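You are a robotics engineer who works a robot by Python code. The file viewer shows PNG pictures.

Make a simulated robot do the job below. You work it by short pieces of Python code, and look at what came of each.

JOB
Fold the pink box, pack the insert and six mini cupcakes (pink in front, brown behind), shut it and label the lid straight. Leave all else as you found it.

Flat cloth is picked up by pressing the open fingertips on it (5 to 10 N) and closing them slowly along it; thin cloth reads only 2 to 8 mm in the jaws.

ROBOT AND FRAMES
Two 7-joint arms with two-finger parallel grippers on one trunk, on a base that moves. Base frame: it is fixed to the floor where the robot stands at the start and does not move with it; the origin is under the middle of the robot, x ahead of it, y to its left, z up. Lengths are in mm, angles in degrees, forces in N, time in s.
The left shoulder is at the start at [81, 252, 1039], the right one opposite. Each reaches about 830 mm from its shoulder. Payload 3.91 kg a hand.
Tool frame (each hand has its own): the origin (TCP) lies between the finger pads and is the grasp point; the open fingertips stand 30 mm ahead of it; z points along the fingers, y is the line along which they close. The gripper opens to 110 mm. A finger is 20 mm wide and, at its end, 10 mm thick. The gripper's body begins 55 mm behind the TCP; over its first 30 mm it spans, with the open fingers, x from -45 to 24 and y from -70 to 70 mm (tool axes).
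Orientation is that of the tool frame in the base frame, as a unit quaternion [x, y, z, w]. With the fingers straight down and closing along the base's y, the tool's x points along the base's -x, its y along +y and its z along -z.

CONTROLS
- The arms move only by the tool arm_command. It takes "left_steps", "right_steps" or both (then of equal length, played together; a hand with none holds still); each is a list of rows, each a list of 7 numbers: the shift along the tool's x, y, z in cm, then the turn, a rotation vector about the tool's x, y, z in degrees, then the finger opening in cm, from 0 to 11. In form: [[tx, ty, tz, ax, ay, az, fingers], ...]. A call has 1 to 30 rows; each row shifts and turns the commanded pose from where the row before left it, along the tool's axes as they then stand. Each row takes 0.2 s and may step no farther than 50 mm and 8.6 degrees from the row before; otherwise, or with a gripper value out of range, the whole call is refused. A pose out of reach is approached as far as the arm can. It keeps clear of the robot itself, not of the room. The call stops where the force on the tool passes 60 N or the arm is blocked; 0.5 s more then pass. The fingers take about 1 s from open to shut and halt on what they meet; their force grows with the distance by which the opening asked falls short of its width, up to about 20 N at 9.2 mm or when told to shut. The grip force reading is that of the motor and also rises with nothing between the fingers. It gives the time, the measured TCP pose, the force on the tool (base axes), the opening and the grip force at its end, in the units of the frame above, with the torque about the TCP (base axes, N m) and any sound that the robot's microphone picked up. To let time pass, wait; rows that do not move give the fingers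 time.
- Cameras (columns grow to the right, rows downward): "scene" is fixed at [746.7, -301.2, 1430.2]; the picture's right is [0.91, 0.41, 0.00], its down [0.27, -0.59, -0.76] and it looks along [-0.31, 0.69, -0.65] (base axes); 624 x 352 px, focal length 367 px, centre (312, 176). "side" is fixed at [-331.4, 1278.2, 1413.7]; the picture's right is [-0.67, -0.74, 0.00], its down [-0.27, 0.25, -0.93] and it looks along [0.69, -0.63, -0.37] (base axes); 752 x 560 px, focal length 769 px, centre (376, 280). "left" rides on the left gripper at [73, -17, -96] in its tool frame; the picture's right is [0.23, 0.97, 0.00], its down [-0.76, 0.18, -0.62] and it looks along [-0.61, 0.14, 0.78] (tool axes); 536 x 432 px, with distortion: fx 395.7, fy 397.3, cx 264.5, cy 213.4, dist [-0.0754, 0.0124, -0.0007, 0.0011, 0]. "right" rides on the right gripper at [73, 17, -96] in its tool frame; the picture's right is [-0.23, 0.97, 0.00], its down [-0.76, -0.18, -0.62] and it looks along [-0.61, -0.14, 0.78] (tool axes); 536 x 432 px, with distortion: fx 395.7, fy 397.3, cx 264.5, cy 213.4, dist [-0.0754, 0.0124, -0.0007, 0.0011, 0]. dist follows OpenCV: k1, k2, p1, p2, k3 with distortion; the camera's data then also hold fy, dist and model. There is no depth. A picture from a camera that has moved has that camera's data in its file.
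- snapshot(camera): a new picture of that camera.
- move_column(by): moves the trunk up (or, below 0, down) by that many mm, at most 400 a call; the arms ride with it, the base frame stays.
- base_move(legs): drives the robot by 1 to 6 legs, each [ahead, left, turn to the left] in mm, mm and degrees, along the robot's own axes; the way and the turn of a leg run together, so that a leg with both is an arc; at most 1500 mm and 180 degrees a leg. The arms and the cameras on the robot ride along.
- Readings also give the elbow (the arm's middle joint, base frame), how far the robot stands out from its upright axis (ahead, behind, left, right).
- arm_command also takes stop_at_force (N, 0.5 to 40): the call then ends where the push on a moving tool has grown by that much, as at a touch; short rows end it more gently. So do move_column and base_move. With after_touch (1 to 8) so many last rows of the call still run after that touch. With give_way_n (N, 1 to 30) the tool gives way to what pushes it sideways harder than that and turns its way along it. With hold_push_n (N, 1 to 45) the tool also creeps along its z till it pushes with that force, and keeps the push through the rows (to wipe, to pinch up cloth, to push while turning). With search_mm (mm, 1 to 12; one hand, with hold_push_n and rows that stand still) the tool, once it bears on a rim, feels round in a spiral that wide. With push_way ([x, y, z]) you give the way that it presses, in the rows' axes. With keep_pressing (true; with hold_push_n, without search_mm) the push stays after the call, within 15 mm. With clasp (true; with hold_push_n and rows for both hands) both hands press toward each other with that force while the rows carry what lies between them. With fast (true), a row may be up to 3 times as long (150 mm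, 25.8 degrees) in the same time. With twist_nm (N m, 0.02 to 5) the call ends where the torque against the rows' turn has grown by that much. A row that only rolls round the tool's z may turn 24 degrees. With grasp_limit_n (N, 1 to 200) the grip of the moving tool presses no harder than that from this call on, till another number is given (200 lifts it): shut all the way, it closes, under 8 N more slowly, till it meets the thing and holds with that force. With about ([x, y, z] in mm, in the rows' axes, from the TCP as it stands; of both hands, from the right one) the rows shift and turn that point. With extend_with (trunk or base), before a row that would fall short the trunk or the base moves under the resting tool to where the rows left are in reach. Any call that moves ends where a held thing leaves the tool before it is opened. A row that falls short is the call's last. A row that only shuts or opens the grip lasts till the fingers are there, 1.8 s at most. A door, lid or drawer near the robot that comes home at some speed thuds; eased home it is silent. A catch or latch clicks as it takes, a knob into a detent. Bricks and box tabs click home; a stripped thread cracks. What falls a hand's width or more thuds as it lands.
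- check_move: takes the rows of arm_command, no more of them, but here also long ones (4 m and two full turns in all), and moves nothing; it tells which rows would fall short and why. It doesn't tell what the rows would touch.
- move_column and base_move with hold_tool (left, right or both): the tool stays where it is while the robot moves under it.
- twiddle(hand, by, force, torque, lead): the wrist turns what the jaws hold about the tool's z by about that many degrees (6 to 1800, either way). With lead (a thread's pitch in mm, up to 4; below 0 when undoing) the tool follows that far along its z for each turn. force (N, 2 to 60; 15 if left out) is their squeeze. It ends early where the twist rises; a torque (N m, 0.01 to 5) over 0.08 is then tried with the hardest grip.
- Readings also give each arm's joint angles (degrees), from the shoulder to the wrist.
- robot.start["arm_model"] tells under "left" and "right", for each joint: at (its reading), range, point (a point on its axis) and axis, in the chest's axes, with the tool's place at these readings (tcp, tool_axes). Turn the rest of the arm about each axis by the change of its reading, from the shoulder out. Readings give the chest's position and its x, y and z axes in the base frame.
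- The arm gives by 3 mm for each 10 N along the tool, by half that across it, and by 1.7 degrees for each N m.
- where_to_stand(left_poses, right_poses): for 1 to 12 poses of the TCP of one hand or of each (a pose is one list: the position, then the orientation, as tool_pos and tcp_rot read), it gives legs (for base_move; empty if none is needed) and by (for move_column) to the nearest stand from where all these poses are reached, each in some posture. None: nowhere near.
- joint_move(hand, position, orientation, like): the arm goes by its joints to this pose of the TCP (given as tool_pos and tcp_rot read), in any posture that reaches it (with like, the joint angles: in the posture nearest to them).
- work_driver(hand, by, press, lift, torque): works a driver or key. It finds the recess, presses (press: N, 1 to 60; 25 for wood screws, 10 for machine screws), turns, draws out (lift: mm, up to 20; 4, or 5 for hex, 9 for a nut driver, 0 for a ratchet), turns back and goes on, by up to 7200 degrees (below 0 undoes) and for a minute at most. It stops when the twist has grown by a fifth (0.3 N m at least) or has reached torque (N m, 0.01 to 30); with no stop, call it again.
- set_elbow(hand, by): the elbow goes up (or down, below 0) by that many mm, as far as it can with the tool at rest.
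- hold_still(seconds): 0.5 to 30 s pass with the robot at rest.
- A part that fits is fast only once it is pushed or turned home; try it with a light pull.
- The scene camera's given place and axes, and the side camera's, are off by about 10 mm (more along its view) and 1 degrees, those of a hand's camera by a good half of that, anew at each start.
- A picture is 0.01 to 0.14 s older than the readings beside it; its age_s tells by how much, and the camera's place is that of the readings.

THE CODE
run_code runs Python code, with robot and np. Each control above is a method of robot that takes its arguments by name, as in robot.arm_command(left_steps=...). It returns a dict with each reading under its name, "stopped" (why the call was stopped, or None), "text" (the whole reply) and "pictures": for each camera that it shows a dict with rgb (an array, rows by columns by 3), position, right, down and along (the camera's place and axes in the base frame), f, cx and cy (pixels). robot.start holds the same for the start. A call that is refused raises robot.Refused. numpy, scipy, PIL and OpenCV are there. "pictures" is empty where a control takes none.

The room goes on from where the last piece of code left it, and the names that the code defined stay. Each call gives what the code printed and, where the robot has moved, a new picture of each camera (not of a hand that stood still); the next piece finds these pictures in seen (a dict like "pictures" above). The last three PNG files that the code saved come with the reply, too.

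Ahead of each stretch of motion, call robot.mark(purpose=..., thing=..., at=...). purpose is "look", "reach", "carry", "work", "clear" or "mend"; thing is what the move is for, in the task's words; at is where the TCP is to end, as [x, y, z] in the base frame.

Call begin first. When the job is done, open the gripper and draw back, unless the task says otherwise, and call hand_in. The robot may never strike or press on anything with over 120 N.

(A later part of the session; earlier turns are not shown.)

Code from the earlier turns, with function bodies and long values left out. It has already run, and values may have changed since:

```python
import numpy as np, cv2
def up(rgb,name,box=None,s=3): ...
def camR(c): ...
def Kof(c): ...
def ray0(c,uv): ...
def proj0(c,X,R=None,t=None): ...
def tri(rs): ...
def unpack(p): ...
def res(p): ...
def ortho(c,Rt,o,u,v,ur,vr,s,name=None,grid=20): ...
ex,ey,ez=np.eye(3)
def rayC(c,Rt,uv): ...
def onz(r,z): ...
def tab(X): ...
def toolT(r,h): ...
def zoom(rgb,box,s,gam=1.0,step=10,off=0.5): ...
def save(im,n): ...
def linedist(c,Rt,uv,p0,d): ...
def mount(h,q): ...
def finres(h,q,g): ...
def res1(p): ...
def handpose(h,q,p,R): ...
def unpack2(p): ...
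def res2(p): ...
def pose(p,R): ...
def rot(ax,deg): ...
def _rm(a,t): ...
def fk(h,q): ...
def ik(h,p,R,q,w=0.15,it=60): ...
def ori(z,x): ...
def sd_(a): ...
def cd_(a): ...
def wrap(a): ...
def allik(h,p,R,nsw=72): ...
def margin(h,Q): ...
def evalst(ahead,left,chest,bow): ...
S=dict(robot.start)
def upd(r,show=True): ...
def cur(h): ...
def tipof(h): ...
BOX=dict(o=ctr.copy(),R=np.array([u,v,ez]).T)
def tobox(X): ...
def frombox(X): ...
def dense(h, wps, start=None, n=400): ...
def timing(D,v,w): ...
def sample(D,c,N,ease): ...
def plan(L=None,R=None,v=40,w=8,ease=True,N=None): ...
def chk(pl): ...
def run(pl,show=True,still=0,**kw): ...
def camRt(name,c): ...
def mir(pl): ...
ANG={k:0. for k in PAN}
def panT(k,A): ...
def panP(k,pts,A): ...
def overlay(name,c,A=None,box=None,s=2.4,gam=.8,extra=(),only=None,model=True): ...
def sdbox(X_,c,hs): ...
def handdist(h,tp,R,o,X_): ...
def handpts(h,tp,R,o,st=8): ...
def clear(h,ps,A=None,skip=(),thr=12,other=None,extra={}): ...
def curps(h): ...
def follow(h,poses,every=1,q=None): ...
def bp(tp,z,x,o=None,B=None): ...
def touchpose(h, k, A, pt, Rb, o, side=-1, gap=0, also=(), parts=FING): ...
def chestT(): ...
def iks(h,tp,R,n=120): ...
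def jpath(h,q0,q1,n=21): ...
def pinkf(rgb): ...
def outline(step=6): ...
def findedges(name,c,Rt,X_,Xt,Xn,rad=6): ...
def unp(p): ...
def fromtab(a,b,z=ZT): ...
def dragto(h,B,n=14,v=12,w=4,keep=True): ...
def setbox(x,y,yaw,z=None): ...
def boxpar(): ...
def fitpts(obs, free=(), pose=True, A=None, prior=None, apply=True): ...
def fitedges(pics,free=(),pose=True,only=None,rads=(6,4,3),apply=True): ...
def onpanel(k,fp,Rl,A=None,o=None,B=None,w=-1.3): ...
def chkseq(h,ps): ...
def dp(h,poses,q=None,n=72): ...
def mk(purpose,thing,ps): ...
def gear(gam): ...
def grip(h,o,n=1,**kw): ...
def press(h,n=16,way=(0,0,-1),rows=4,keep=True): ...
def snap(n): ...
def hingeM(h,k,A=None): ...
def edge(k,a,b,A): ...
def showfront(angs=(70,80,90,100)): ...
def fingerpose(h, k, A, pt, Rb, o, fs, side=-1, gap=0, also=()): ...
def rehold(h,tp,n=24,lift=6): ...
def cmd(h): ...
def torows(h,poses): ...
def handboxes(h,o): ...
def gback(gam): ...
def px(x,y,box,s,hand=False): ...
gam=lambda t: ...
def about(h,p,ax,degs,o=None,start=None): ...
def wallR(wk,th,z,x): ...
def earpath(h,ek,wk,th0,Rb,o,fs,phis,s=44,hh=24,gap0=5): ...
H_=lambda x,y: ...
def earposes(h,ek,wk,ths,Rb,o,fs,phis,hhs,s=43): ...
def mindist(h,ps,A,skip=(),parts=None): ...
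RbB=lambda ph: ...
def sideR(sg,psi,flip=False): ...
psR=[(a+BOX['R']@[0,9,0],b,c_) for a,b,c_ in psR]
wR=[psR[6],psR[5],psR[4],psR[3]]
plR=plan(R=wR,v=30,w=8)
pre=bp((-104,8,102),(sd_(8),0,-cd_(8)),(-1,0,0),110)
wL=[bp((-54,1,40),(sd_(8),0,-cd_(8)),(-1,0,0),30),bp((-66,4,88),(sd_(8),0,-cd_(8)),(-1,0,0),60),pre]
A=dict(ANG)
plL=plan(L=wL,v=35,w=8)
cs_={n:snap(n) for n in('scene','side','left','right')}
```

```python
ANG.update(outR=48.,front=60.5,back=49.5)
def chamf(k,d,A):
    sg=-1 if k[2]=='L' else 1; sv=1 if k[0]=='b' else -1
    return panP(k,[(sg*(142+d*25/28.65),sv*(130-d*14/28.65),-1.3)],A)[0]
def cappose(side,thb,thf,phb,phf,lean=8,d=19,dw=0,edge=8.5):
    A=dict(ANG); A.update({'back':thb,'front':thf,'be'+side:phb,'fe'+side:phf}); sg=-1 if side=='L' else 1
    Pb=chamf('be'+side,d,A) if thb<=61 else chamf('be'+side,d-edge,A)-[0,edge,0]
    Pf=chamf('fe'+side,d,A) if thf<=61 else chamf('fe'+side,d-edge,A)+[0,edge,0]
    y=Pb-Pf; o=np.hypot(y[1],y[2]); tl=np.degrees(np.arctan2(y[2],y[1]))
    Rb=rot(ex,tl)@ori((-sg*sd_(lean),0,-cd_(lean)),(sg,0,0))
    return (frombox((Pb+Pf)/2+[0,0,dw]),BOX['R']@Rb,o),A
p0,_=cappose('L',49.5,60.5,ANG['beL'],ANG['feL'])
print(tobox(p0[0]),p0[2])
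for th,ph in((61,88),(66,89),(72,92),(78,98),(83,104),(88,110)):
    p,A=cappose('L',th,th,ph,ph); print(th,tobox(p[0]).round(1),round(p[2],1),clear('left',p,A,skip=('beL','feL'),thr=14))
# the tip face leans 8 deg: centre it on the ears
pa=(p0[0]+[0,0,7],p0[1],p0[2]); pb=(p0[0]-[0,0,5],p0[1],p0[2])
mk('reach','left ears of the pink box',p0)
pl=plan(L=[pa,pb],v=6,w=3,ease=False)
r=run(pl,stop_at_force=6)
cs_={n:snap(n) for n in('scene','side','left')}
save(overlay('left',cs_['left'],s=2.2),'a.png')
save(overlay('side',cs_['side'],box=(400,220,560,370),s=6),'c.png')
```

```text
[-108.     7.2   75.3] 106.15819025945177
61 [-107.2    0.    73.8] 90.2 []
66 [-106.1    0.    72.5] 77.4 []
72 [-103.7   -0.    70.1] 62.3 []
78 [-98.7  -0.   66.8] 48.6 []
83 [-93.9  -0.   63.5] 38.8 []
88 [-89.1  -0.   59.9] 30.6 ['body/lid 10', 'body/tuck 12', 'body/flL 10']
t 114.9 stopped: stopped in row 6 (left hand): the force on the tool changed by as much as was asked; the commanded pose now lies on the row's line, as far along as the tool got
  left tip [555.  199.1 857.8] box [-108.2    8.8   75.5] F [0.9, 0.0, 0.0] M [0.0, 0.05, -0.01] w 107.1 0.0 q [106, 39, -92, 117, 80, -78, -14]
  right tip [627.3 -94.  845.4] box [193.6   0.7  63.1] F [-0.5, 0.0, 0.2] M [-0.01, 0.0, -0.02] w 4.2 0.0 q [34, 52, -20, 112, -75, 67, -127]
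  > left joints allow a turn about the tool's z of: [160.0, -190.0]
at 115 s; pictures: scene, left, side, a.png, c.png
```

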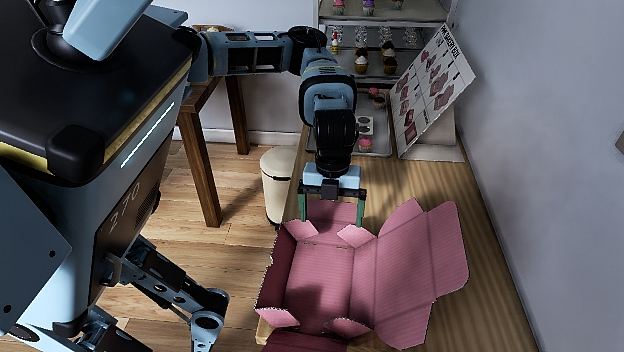

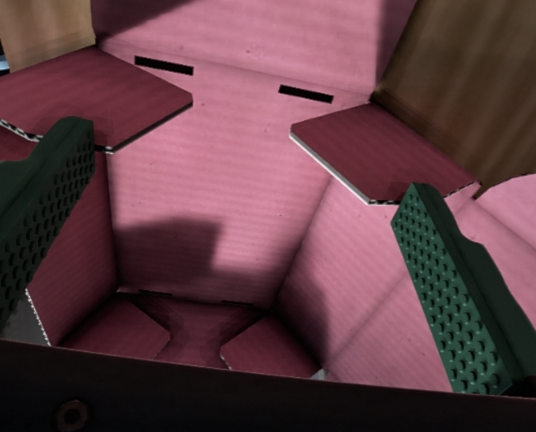

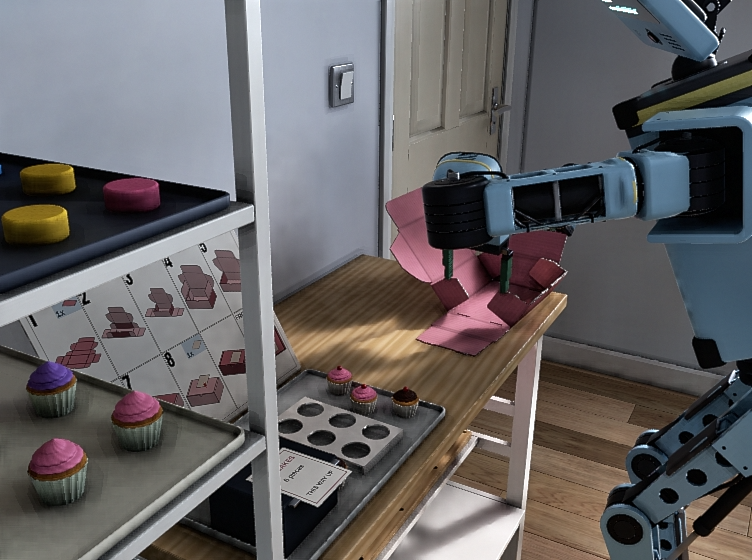

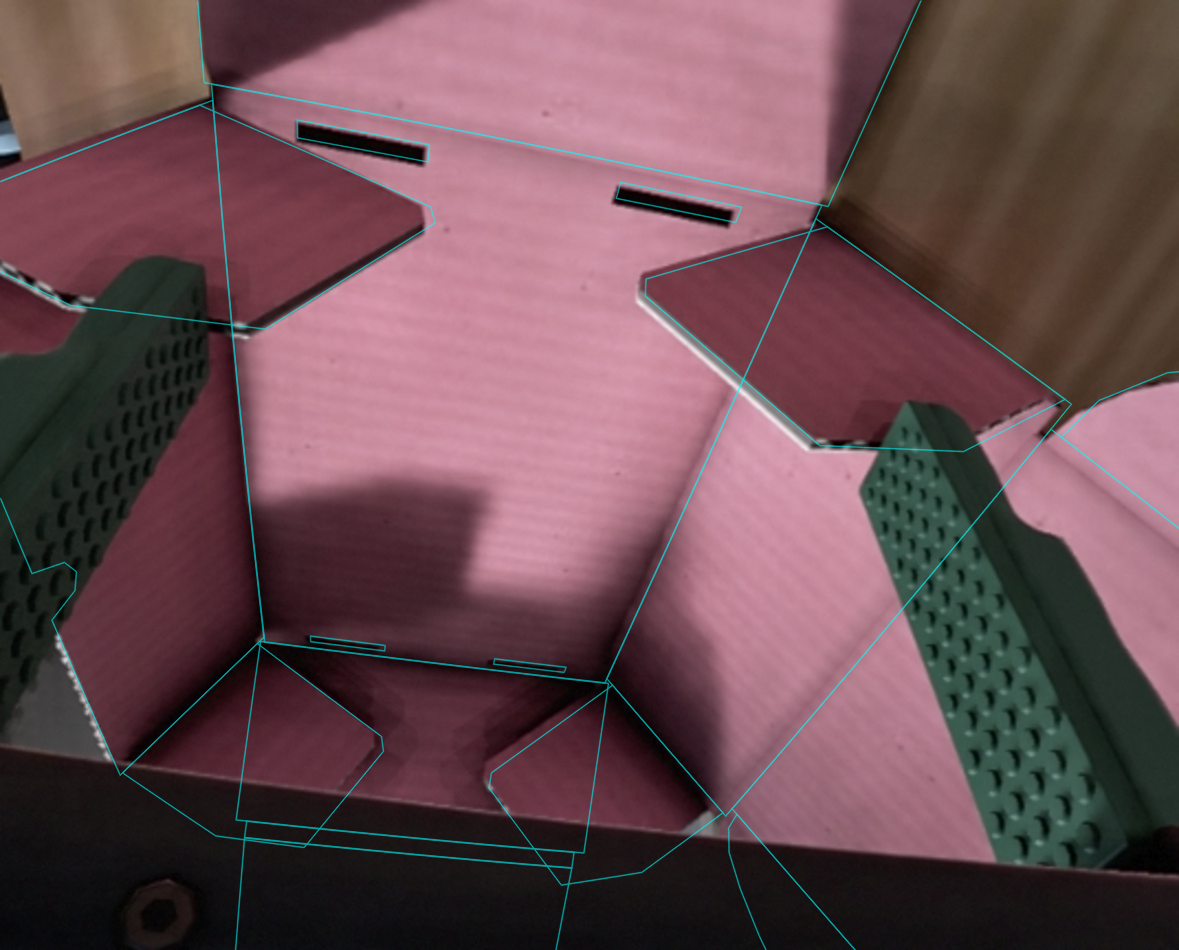

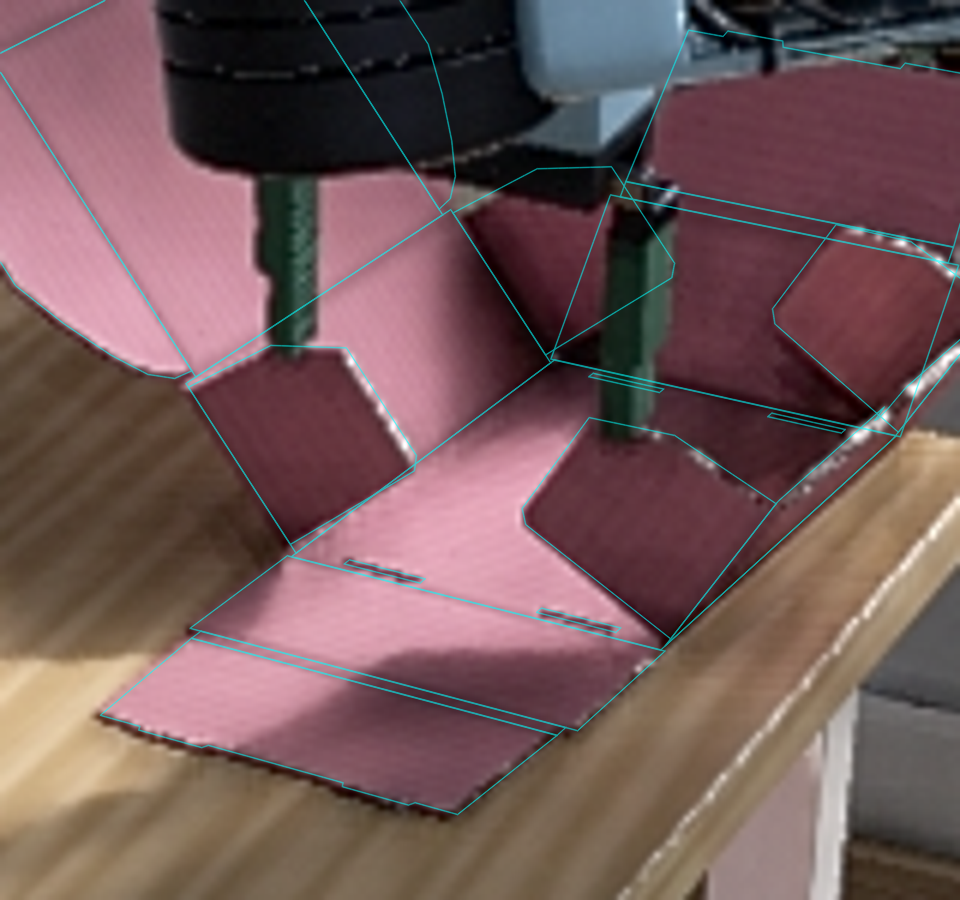

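```python
def cp(thb,thf,ph,dw,dv=0):
    p,A=cappose('L',thb,thf,ph,ph,dw=dw); return (p[0]+BOX['R']@[0,dv,0],p[1],p[2]+(0.8 if thb<60 else 0))
seq=[cp(49.5,60.5,87,-2,1.2),cp(49.5,60.5,87,-3.5,1),cp(52,60.5,87,-3.5,.8),cp(56,60.5,87.5,-3.5,.6),cp(60.5,60.5,88,-3.5,.4),cp(63,63,88.5,-3.5,.3),cp(66,66,89,-3.5,.2),cp(69,69,90,-3.5),cp(72,72,92,-3.5),cp(74,74,94,-3.5)]
mk('work','front and back walls of the pink box',cp(88,88,110,-3))
r=run({'left':seq})
ANG.update(front=74,back=74,feL=94,beL=94)
cs_={n:snap(n) for n in('scene','side','left')}
save(overlay('left',cs_['left'],s=2.2),'a.png')
save(overlay('side',cs_['side'],box=(380,170,600,370),s=5),'c.png')
```

```text
t 117.4 stopped: None
  left tip [548.6 192.  852.1] box [-103.     0.7   69.8] F [0.2, 0.9, 7.1] M [-0.01, 0.01, 0.01] w 57.3 0.0 q [105, 39, -92, 118, 80, -78, -13]
  right tip [627.2 -94.1 845.5] box [193.7   0.5  63.2] F [0.7, -0.1, 0.4] M [0.01, 0.0, -0.03] w 4.2 0.0 q [34, 52, -20, 112, -75, 67, -127]
  > left joints allow a turn about the tool's z of: [160.0, -190.0]
at 117 s; pictures: scene, left, side, a.png, c.png
```

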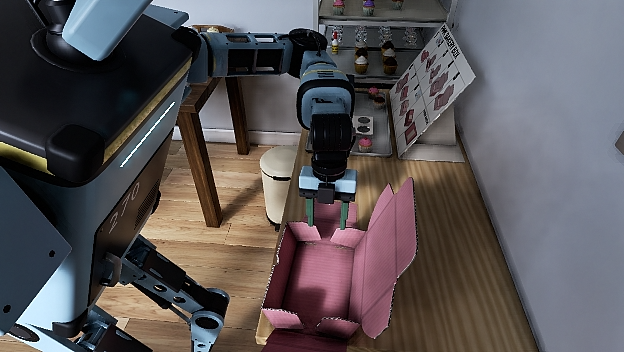

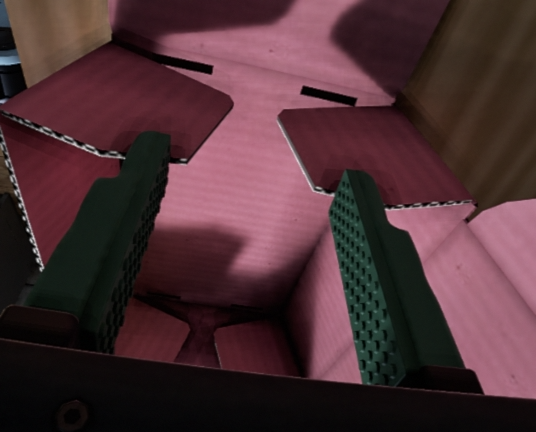

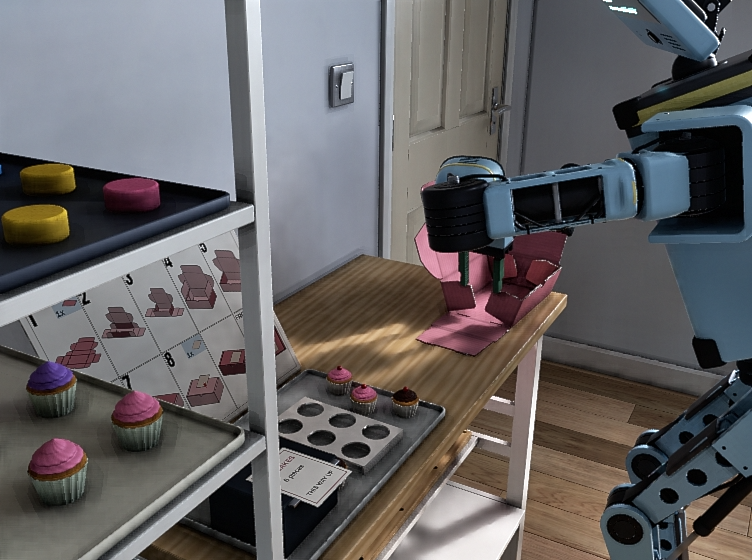

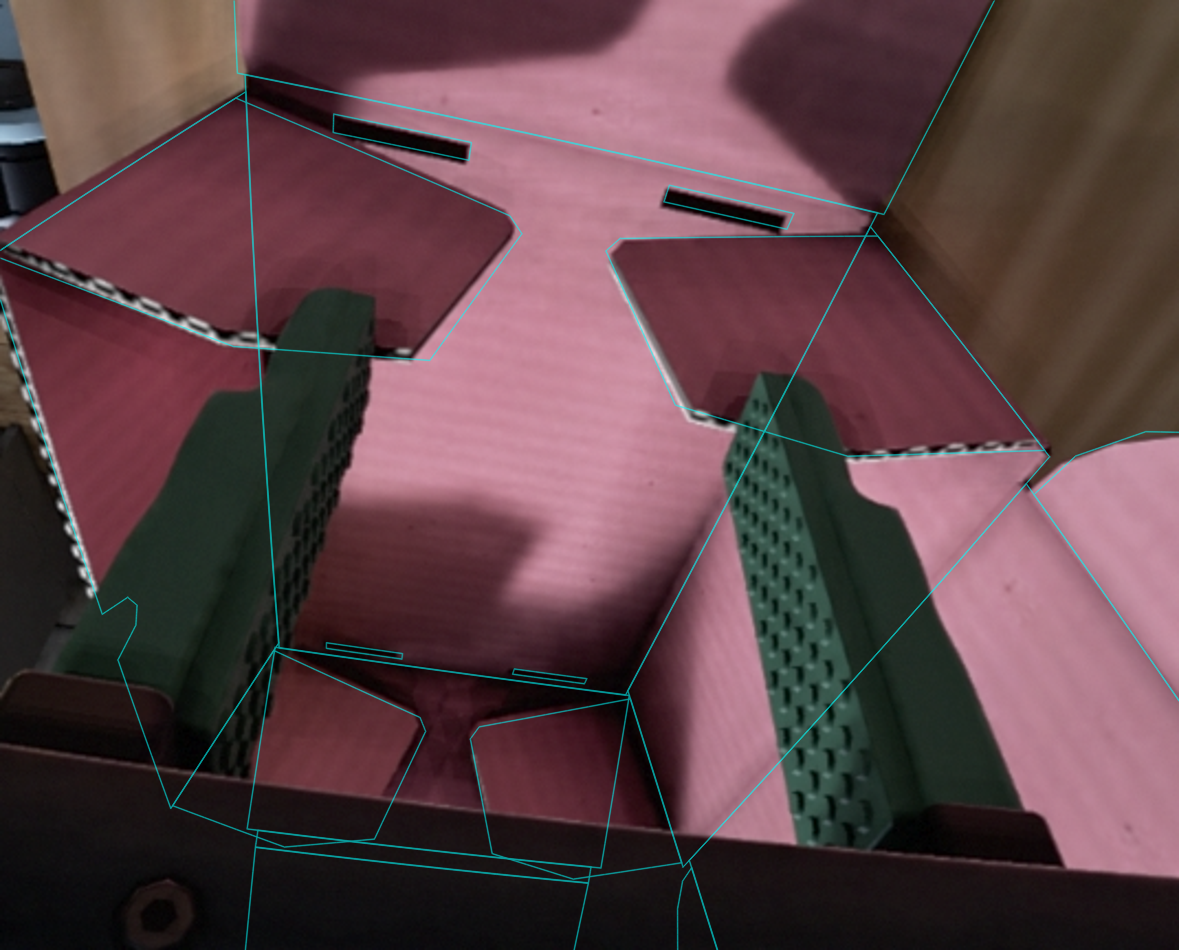

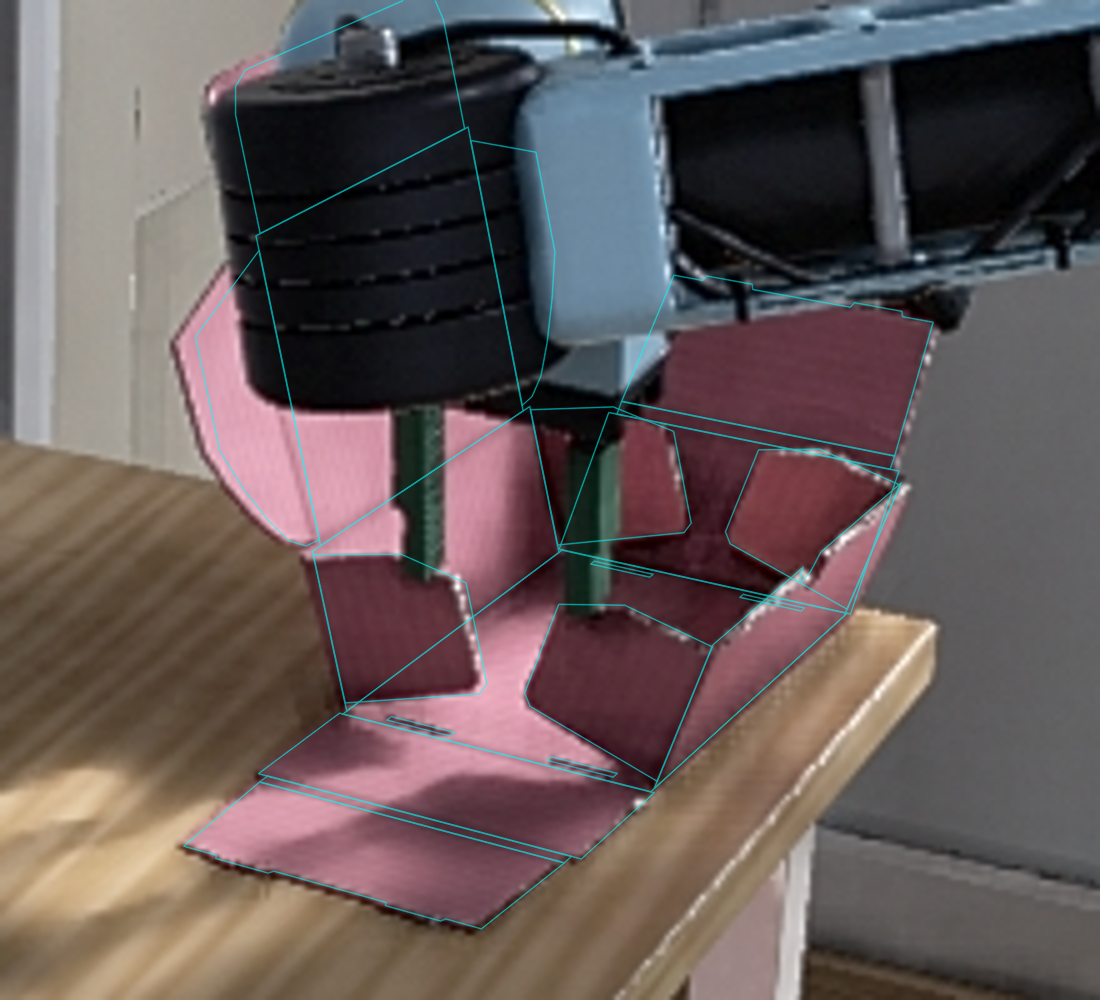

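```python
seq=[cp(76,76,96,-2.5),cp(78.5,78.5,99,-3),cp(81,81,102,-3),cp(83.5,83.5,105,-3.5),cp(86,86,108,-3.5),cp(87.5,87.5,110,-4),cp(88.5,88.5,110,-4.5)]
r=run({'left':seq})
ANG.update(front=87,back=87,feL=110,beL=110,lid=-3)
cs_={n:snap(n) for n in('scene','side','left','right')}
fitedges([(n,cs_[n]) for n in('scene','side')],free=('front','back','lid','outR'),apply=False)
save(np.hstack([overlay('left',cs_['left'],s=1.7),overlay('right',cs_['right'],s=1.7)]),'a.png')
save(overlay('scene',cs_['scene'],box=(220,150,500,352),s=4.5),'b.png')
save(overlay('side',cs_['side'],box=(380,170,600,370),s=5),'c.png')
```

```text
t 118.9 stopped: None
  left tip [551.8 177.5 839.3] box [-88.2  -0.1  57. ] F [0.7, -1.9, 12.2] M [-0.09, -0.06, 0.02] w 28.6 0.0 q [104, 36, -92, 116, 79, -78, -12]
  right tip [626.9 -94.3 845.5] box [193.8   0.2  63.2] F [-0.2, 0.5, 0.5] M [0.04, 0.0, -0.04] w 4.2 0.1 q [34, 52, -20, 112, -75, 67, -127]
  > left joints allow a turn about the tool's z of: [160.0, -200.0]
box [575.1  92.4 -75.1] tab [108.9 116.5] yaw/table -3.9 {'front': np.float64(87.6), 'back': np.float64(88.9), 'lid': np.float64(-1.9), 'outR': np.float64(47.8)} [88, 80] med res 0.20
at 119 s; pictures: scene, left, side, a.png, b.png, c.png
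```

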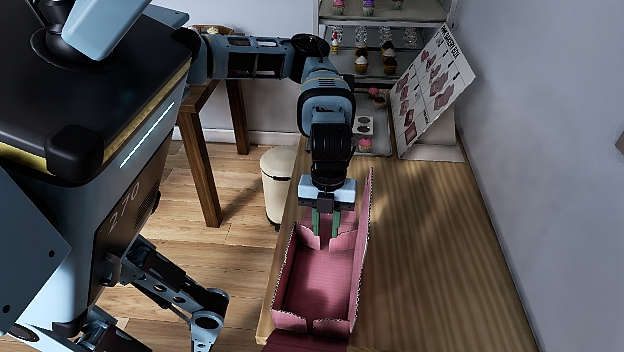

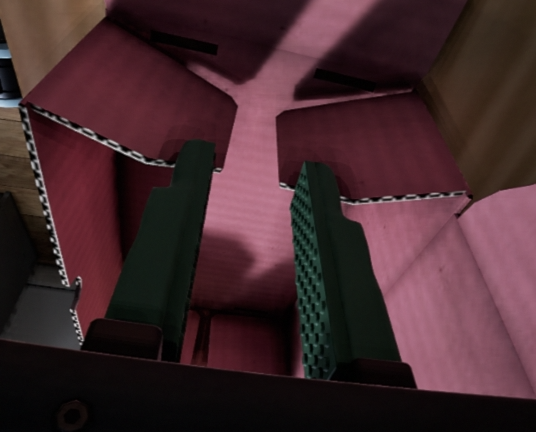

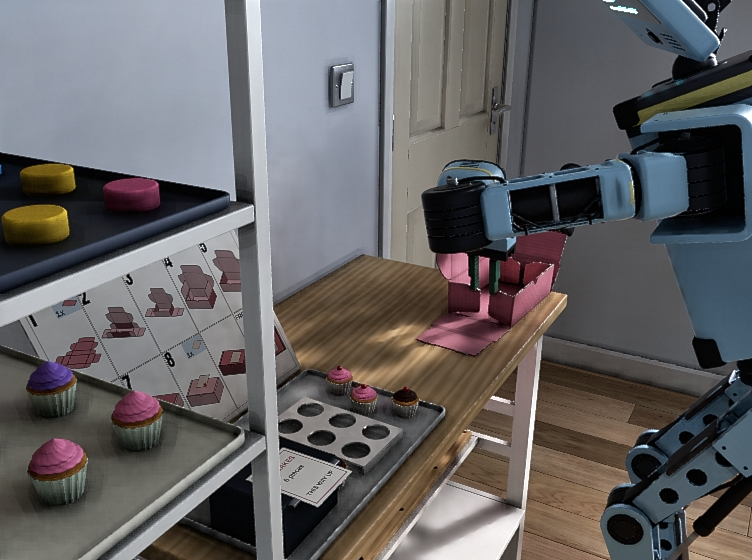

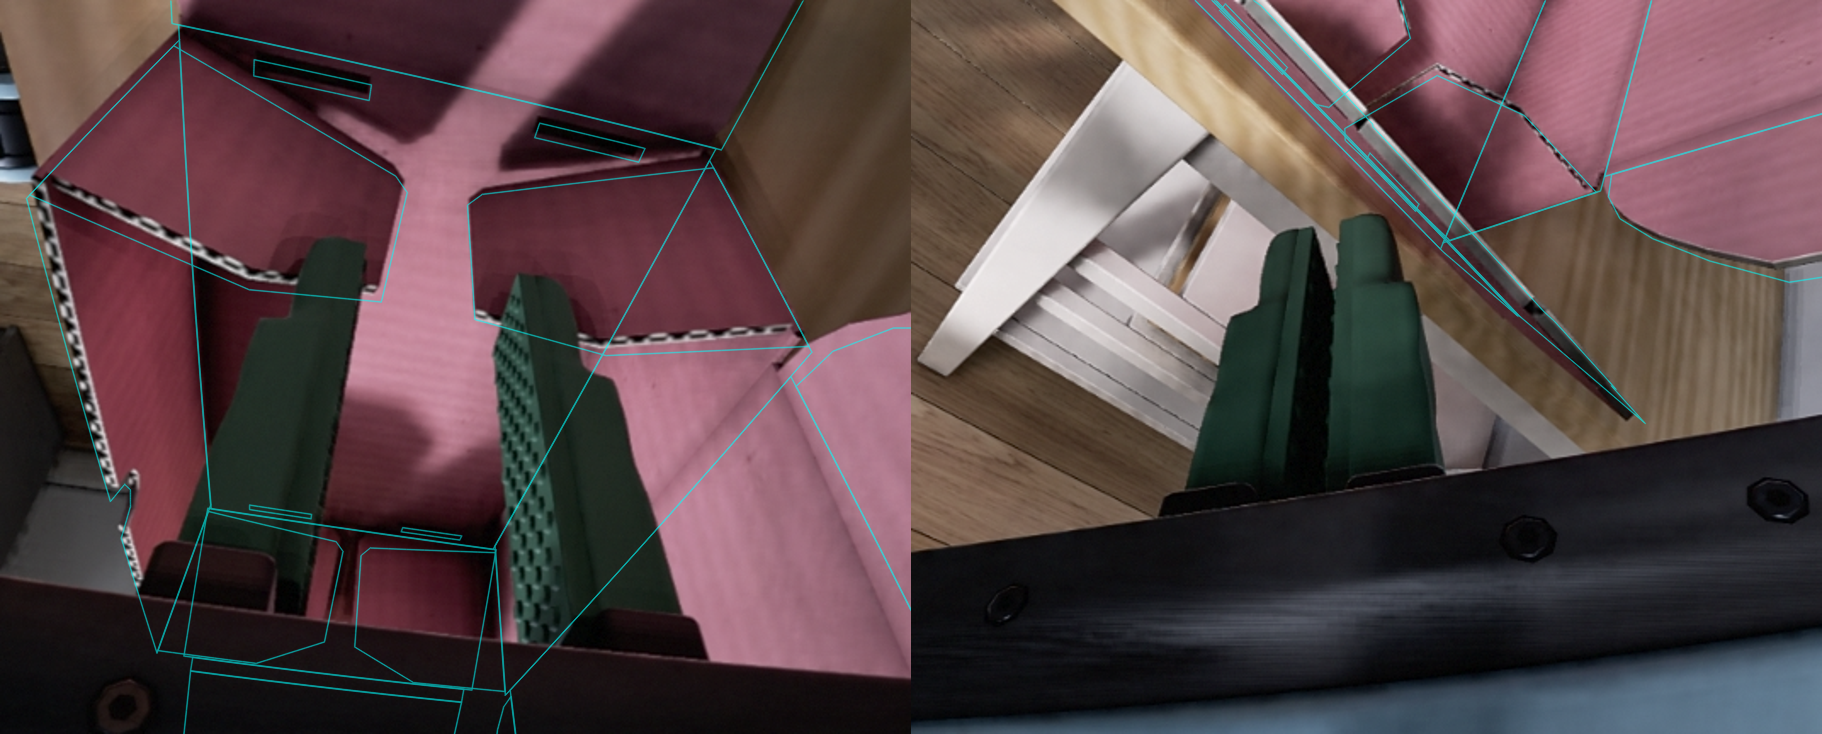

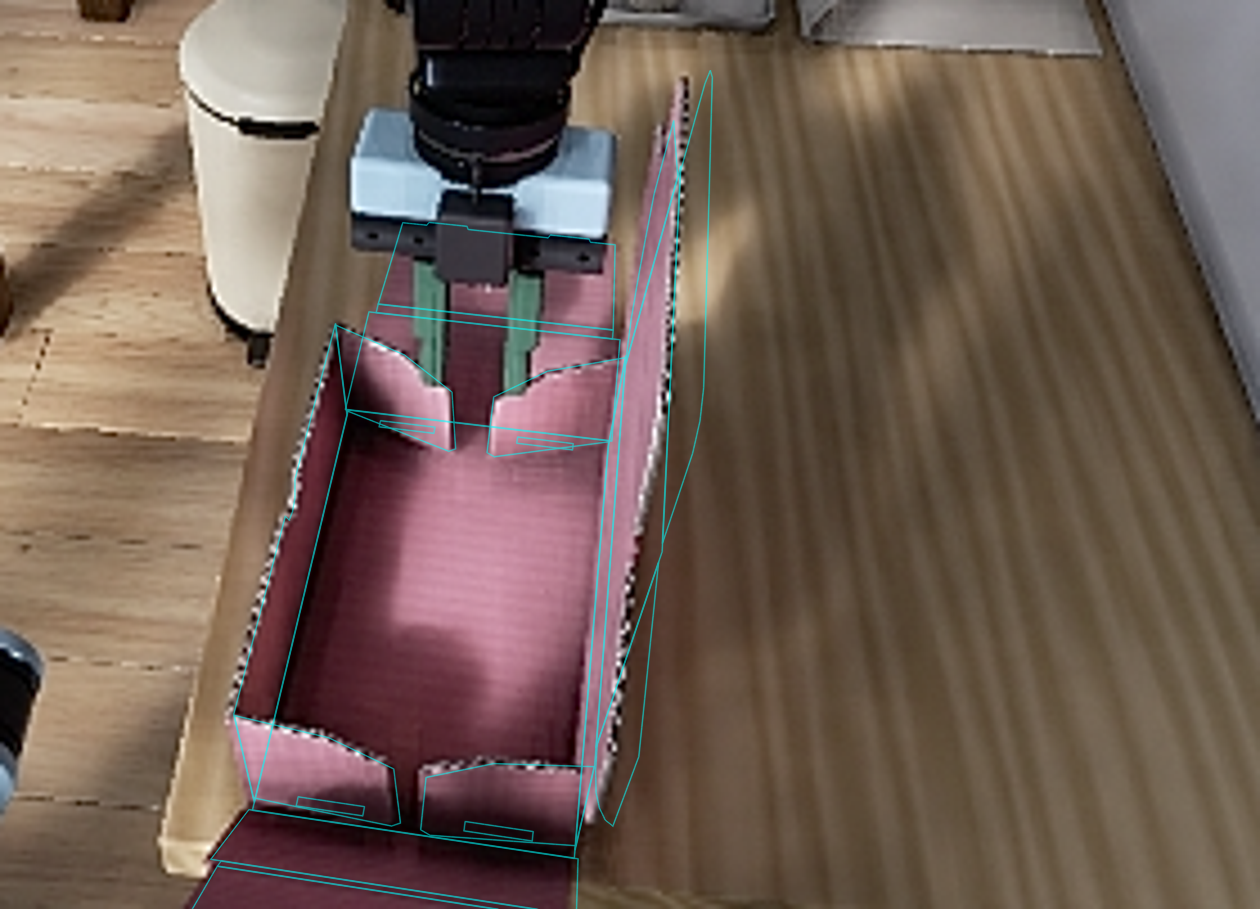

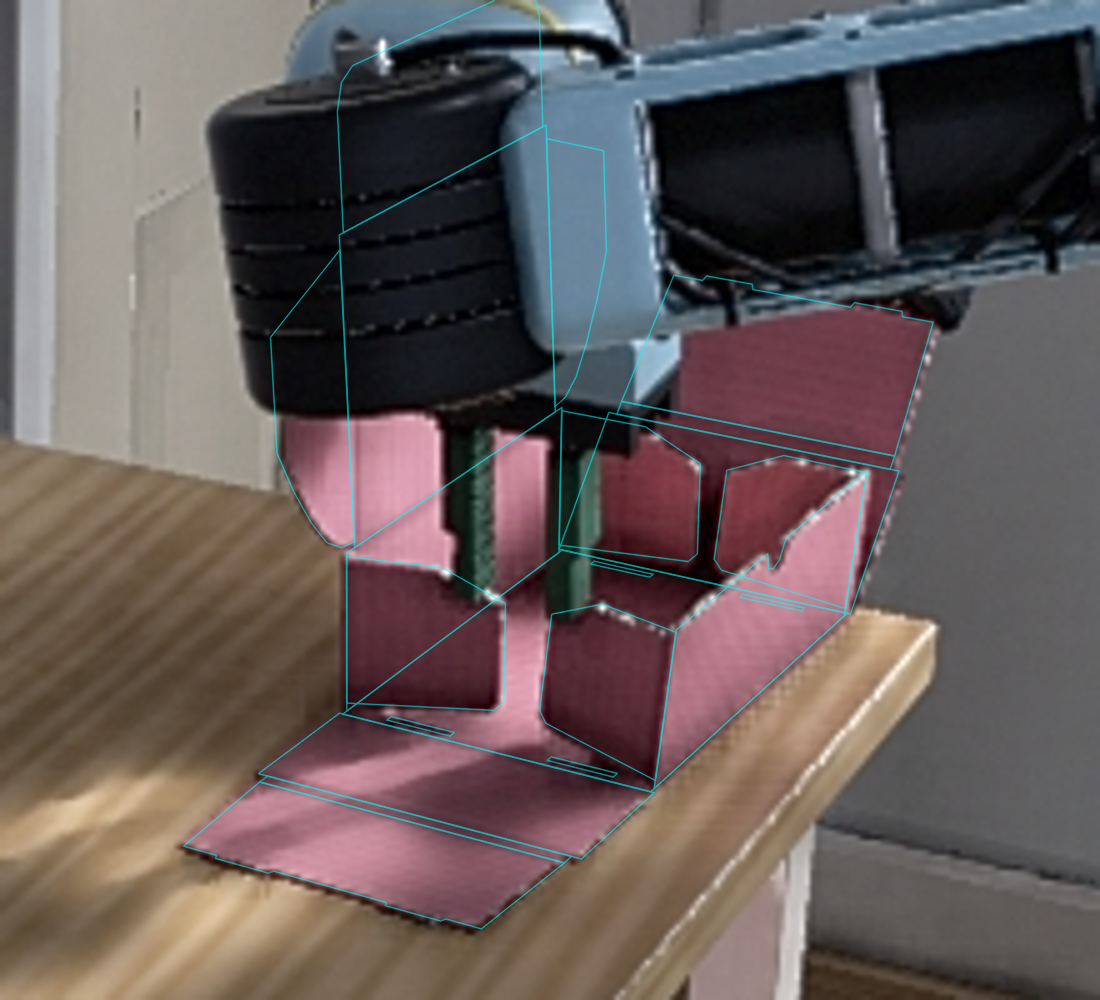

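```python
setbox(575.2,92.45,-74.85); ANG.update(front=87.6,back=88.9,lid=-1.9,outR=48)
def rollA(side,al,be):
    A=dict(ANG); A.update({'out'+side:al,'top'+side:(be-al)/2,'in'+side:(be-al)/2}); return A
def rollpose(side,al,be,r,psi,o=None,gap=1.0,vt=-4,roll=0,B=None):
    sg=1 if side=='R' else -1; B=B or BOX; A=rollA(side,al,be); Rp,t=panT('in'+side,A); n=Rp[:,2]
    c1=panP('in'+side,[(sg*(183+r),vt,-2.5)],A)[0]; Rb=sideR(sg,psi); yi=Rb[:,1]*sg; z=Rb[:,2]
    c1=c1-n*max(0,(8.5*yi)@n,(10*yi-4*z)@n)
    if o is None: o=(110+gap-sg*c1[0])/cd_(psi)
    tp=c1-yi*o/2
    return (B['o']+B['R']@tp,B['R']@Rb@rot(ez,roll),o),A
RS=[(48,48,38,47,6),(60,61,39,46,14),(72,74,39,46,24),(83,87,39,45,34),(90,100,39,45,44),(90,115,39,44,54),(90,130,40,42,62),(90,145,41,38,65),(90,160,42,33,64),(90,172,43,28,None),(90,185,44,24,None),(90,198,45,21,None),(90,211,46,18,None),(90,224,47,15,None),(90,237,48,11,None),(90,249,49,7,None),(90,259,50,3,None),(90,266,50,1,None),(90,270,50,0,None)]
PR=[rollpose('R',*a) for a in RS]
for a,(p,A) in zip(RS,PR): print(a[:2],tobox(p[0]).round(1),round(p[2],1),clear('right',p,A,thr=6,other=curps('left')))
Q=dp('right',[p for p,A in PR]); print(Q.round(0)[::2],margin('right',Q).round(0))
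print(chkseq('right',[p for p,A in PR]))
```

```text
(48, 48) [194.5  -4.   74. ] 6 ['fin+/inR -0']
(60, 61) [178.5  -4.   89.2] 14 ['tip+/inR 0']
(72, 74) [159.3  -4.   98. ] 24 ['tip+/inR 2']
(83, 87) [139.3  -4.  101.4] 34 ['tip+/inR 2']
(90, 100) [123.   -4.   99.6] 44 ['tip+/inR 1']
(90, 115) [114.1  -4.   94.3] 54 ['tip+/inR 1']
(90, 130) [105.4  -4.   87.4] 62 ['tip+/inR 1']
(90, 145) [98.  -4.  80.3] 65 ['tip+/inR 1']
(90, 160) [92.  -4.  73.6] 64 ['tip+/inR 1']
(90, 172) [86.  -4.  69.1] 56.6 ['tip-/feR 1', 'tip-/beR 3', 'tip-/outR 3', 'tip+/inR 2']
(90, 185) [84.8 -4.  60.4] 57.3 ['tip-/feR 1', 'tip-/beR -0', 'tip-/outR 2', 'tip+/inR 2']
(90, 198) [84.8 -4.  51.2] 56.1 ['tip-/feR 1', 'tip-/beR -0', 'tip-/outR 2', 'tip+/inR 3']
(90, 211) [86.1 -4.  42.5] 52.4 ['tip-/feR 1', 'tip-/beR -0', 'tip-/outR 3', 'tip+/inR 2']
(90, 224) [88.5 -4.  34.7] 46.6 ['tip-/feR 1', 'tip-/beR -0', 'tip-/outR 2', 'tip+/inR 2']
(90, 237) [92.  -4.  28.3] 38.7 ['tip-/feR 1', 'tip-/beR -1', 'tip-/outR 2', 'tip+/inR 1']
(90, 249) [96.1 -4.  23.5] 30.0 ['tip-/feR 1', 'tip-/beR -1', 'tip-/outR 2', 'tip+/inR 1']
(90, 259) [100.   -4.   20.4] 22.0 ['tip-/feR 1', 'tip-/beR -1', 'tip-/outR 2', 'tip+/inR 1']
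(90, 266) [103.   -4.   19.4] 16.0 ['tip-/feR 1', 'tip-/beR -1', 'tip-/outR 2', 'fin-/topR 4', 'tip+/inR 1']
(90, 270) [104.7  -4.   19. ] 12.5 ['tip-/feR 1', 'fin-/beR -1', 'fin-/outR 2', 'fin+/topR 3', 'tip+/inR 1']
[[  40.   53.  -22.  119.  -88.   72. -141.]
 [  46.   49.  -26.  123.  -92.   75. -132.]
 [  50.   43.  -30.  124.  -98.   77. -126.]
 [  52.   39.  -33.  123. -104.   80. -123.]
 [  62.   39.  -46.  123. -109.   82. -115.]
 [  72.   38.  -59.  121. -112.   84. -107.]
 [  80.   37.  -70.  119. -112.   82. -103.]
 [  89.   36.  -82.  117. -111.   82.  -98.]
 [  97.   32.  -92.  115. -109.   83.  -94.]
 [  97.   31.  -91.  114. -109.   87.  -94.]] [25. 22. 21. 20. 20. 21. 21. 21. 21. 22. 23. 24. 25. 26. 27. 28. 29. 30. 28.]
every row is in reach
at 119 s; pictures: scene, side
```

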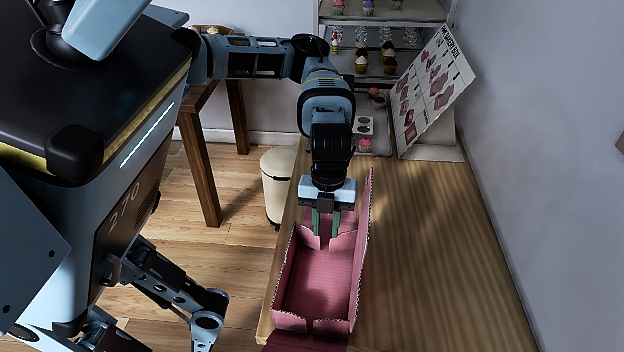

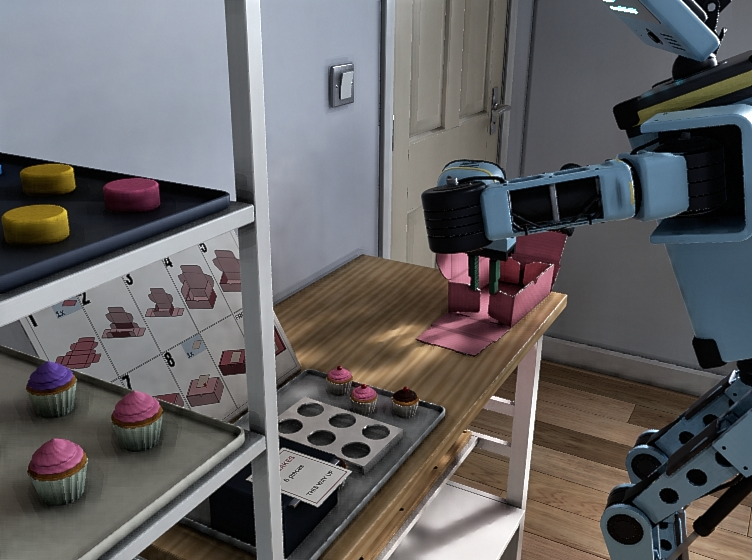

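```python
RS[6]=(90,130,40,42,59);RS[7]=(90,145,41,38,61);RS[8]=(90,160,42,33,60.5);RS[9]=(90,172,43,28,58.5)
ANG.update(feR=90,beR=90)
PR=[rollpose('R',*a) for a in RS]
mk('work','right side wall of the pink box',PR[-1][0])
press('left',17,rows=2)
pl=plan(R=[p for p,A in PR[1:11]],v=15,w=5); print(len(pl['right']))
r=run(pl)
ANG.update(PR[10][1])
cs_={n:snap(n) for n in('scene','side','left','right')}
save(np.hstack([overlay('left',cs_['left'],s=1.7),overlay('right',cs_['right'],s=1.7)]),'a.png')
save(overlay('scene',cs_['scene'],box=(220,150,500,352),s=4.5),'b.png')
save(overlay('side',cs_['side'],box=(380,170,600,370),s=5),'c.png')
```

```text
t 119.6 stopped: None
  left tip [551.4 176.2 839.2] box [-87.1  -1.1  56.9] F [0.8, -4.0, 13.7] M [-0.15, -0.04, 0.02] w 28.0 0.0 q [103, 36, -92, 116, 79, -78, -12]
  right tip [627.5 -94.8 846.3] box [194.4   1.5  64. ] F [-0.5, 0.8, -0.2] M [-0.01, 0.01, 0.0] w 4.2 0.1 q [34, 52, -20, 112, -75, 67, -127]
  > left joints allow a turn about the tool's z of: [160.0, -190.0]
17
t 123.4 stopped: None
  left tip [551.7 176.4 837.5] box [-87.2  -0.8  55.2] F [0.5, -4.1, 15.3] M [-0.18, -0.01, -0.01] w 27.3 0.1 q [103, 36, -92, 116, 78, -77, -12]
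  right tip [591.8   9.3 843. ] box [84.6 -5.7 60.7] F [0.0, -0.5, 2.6] M [0.03, 0.04, 0.0] w 57.2 0.1 q [64, 33, -49, 121, -116, 92, -111]
  > right joints allow a turn about the tool's z of: [300.0, -70.0]
at 123 s; pictures: scene, right, side, a.png, b.png, c.png
```

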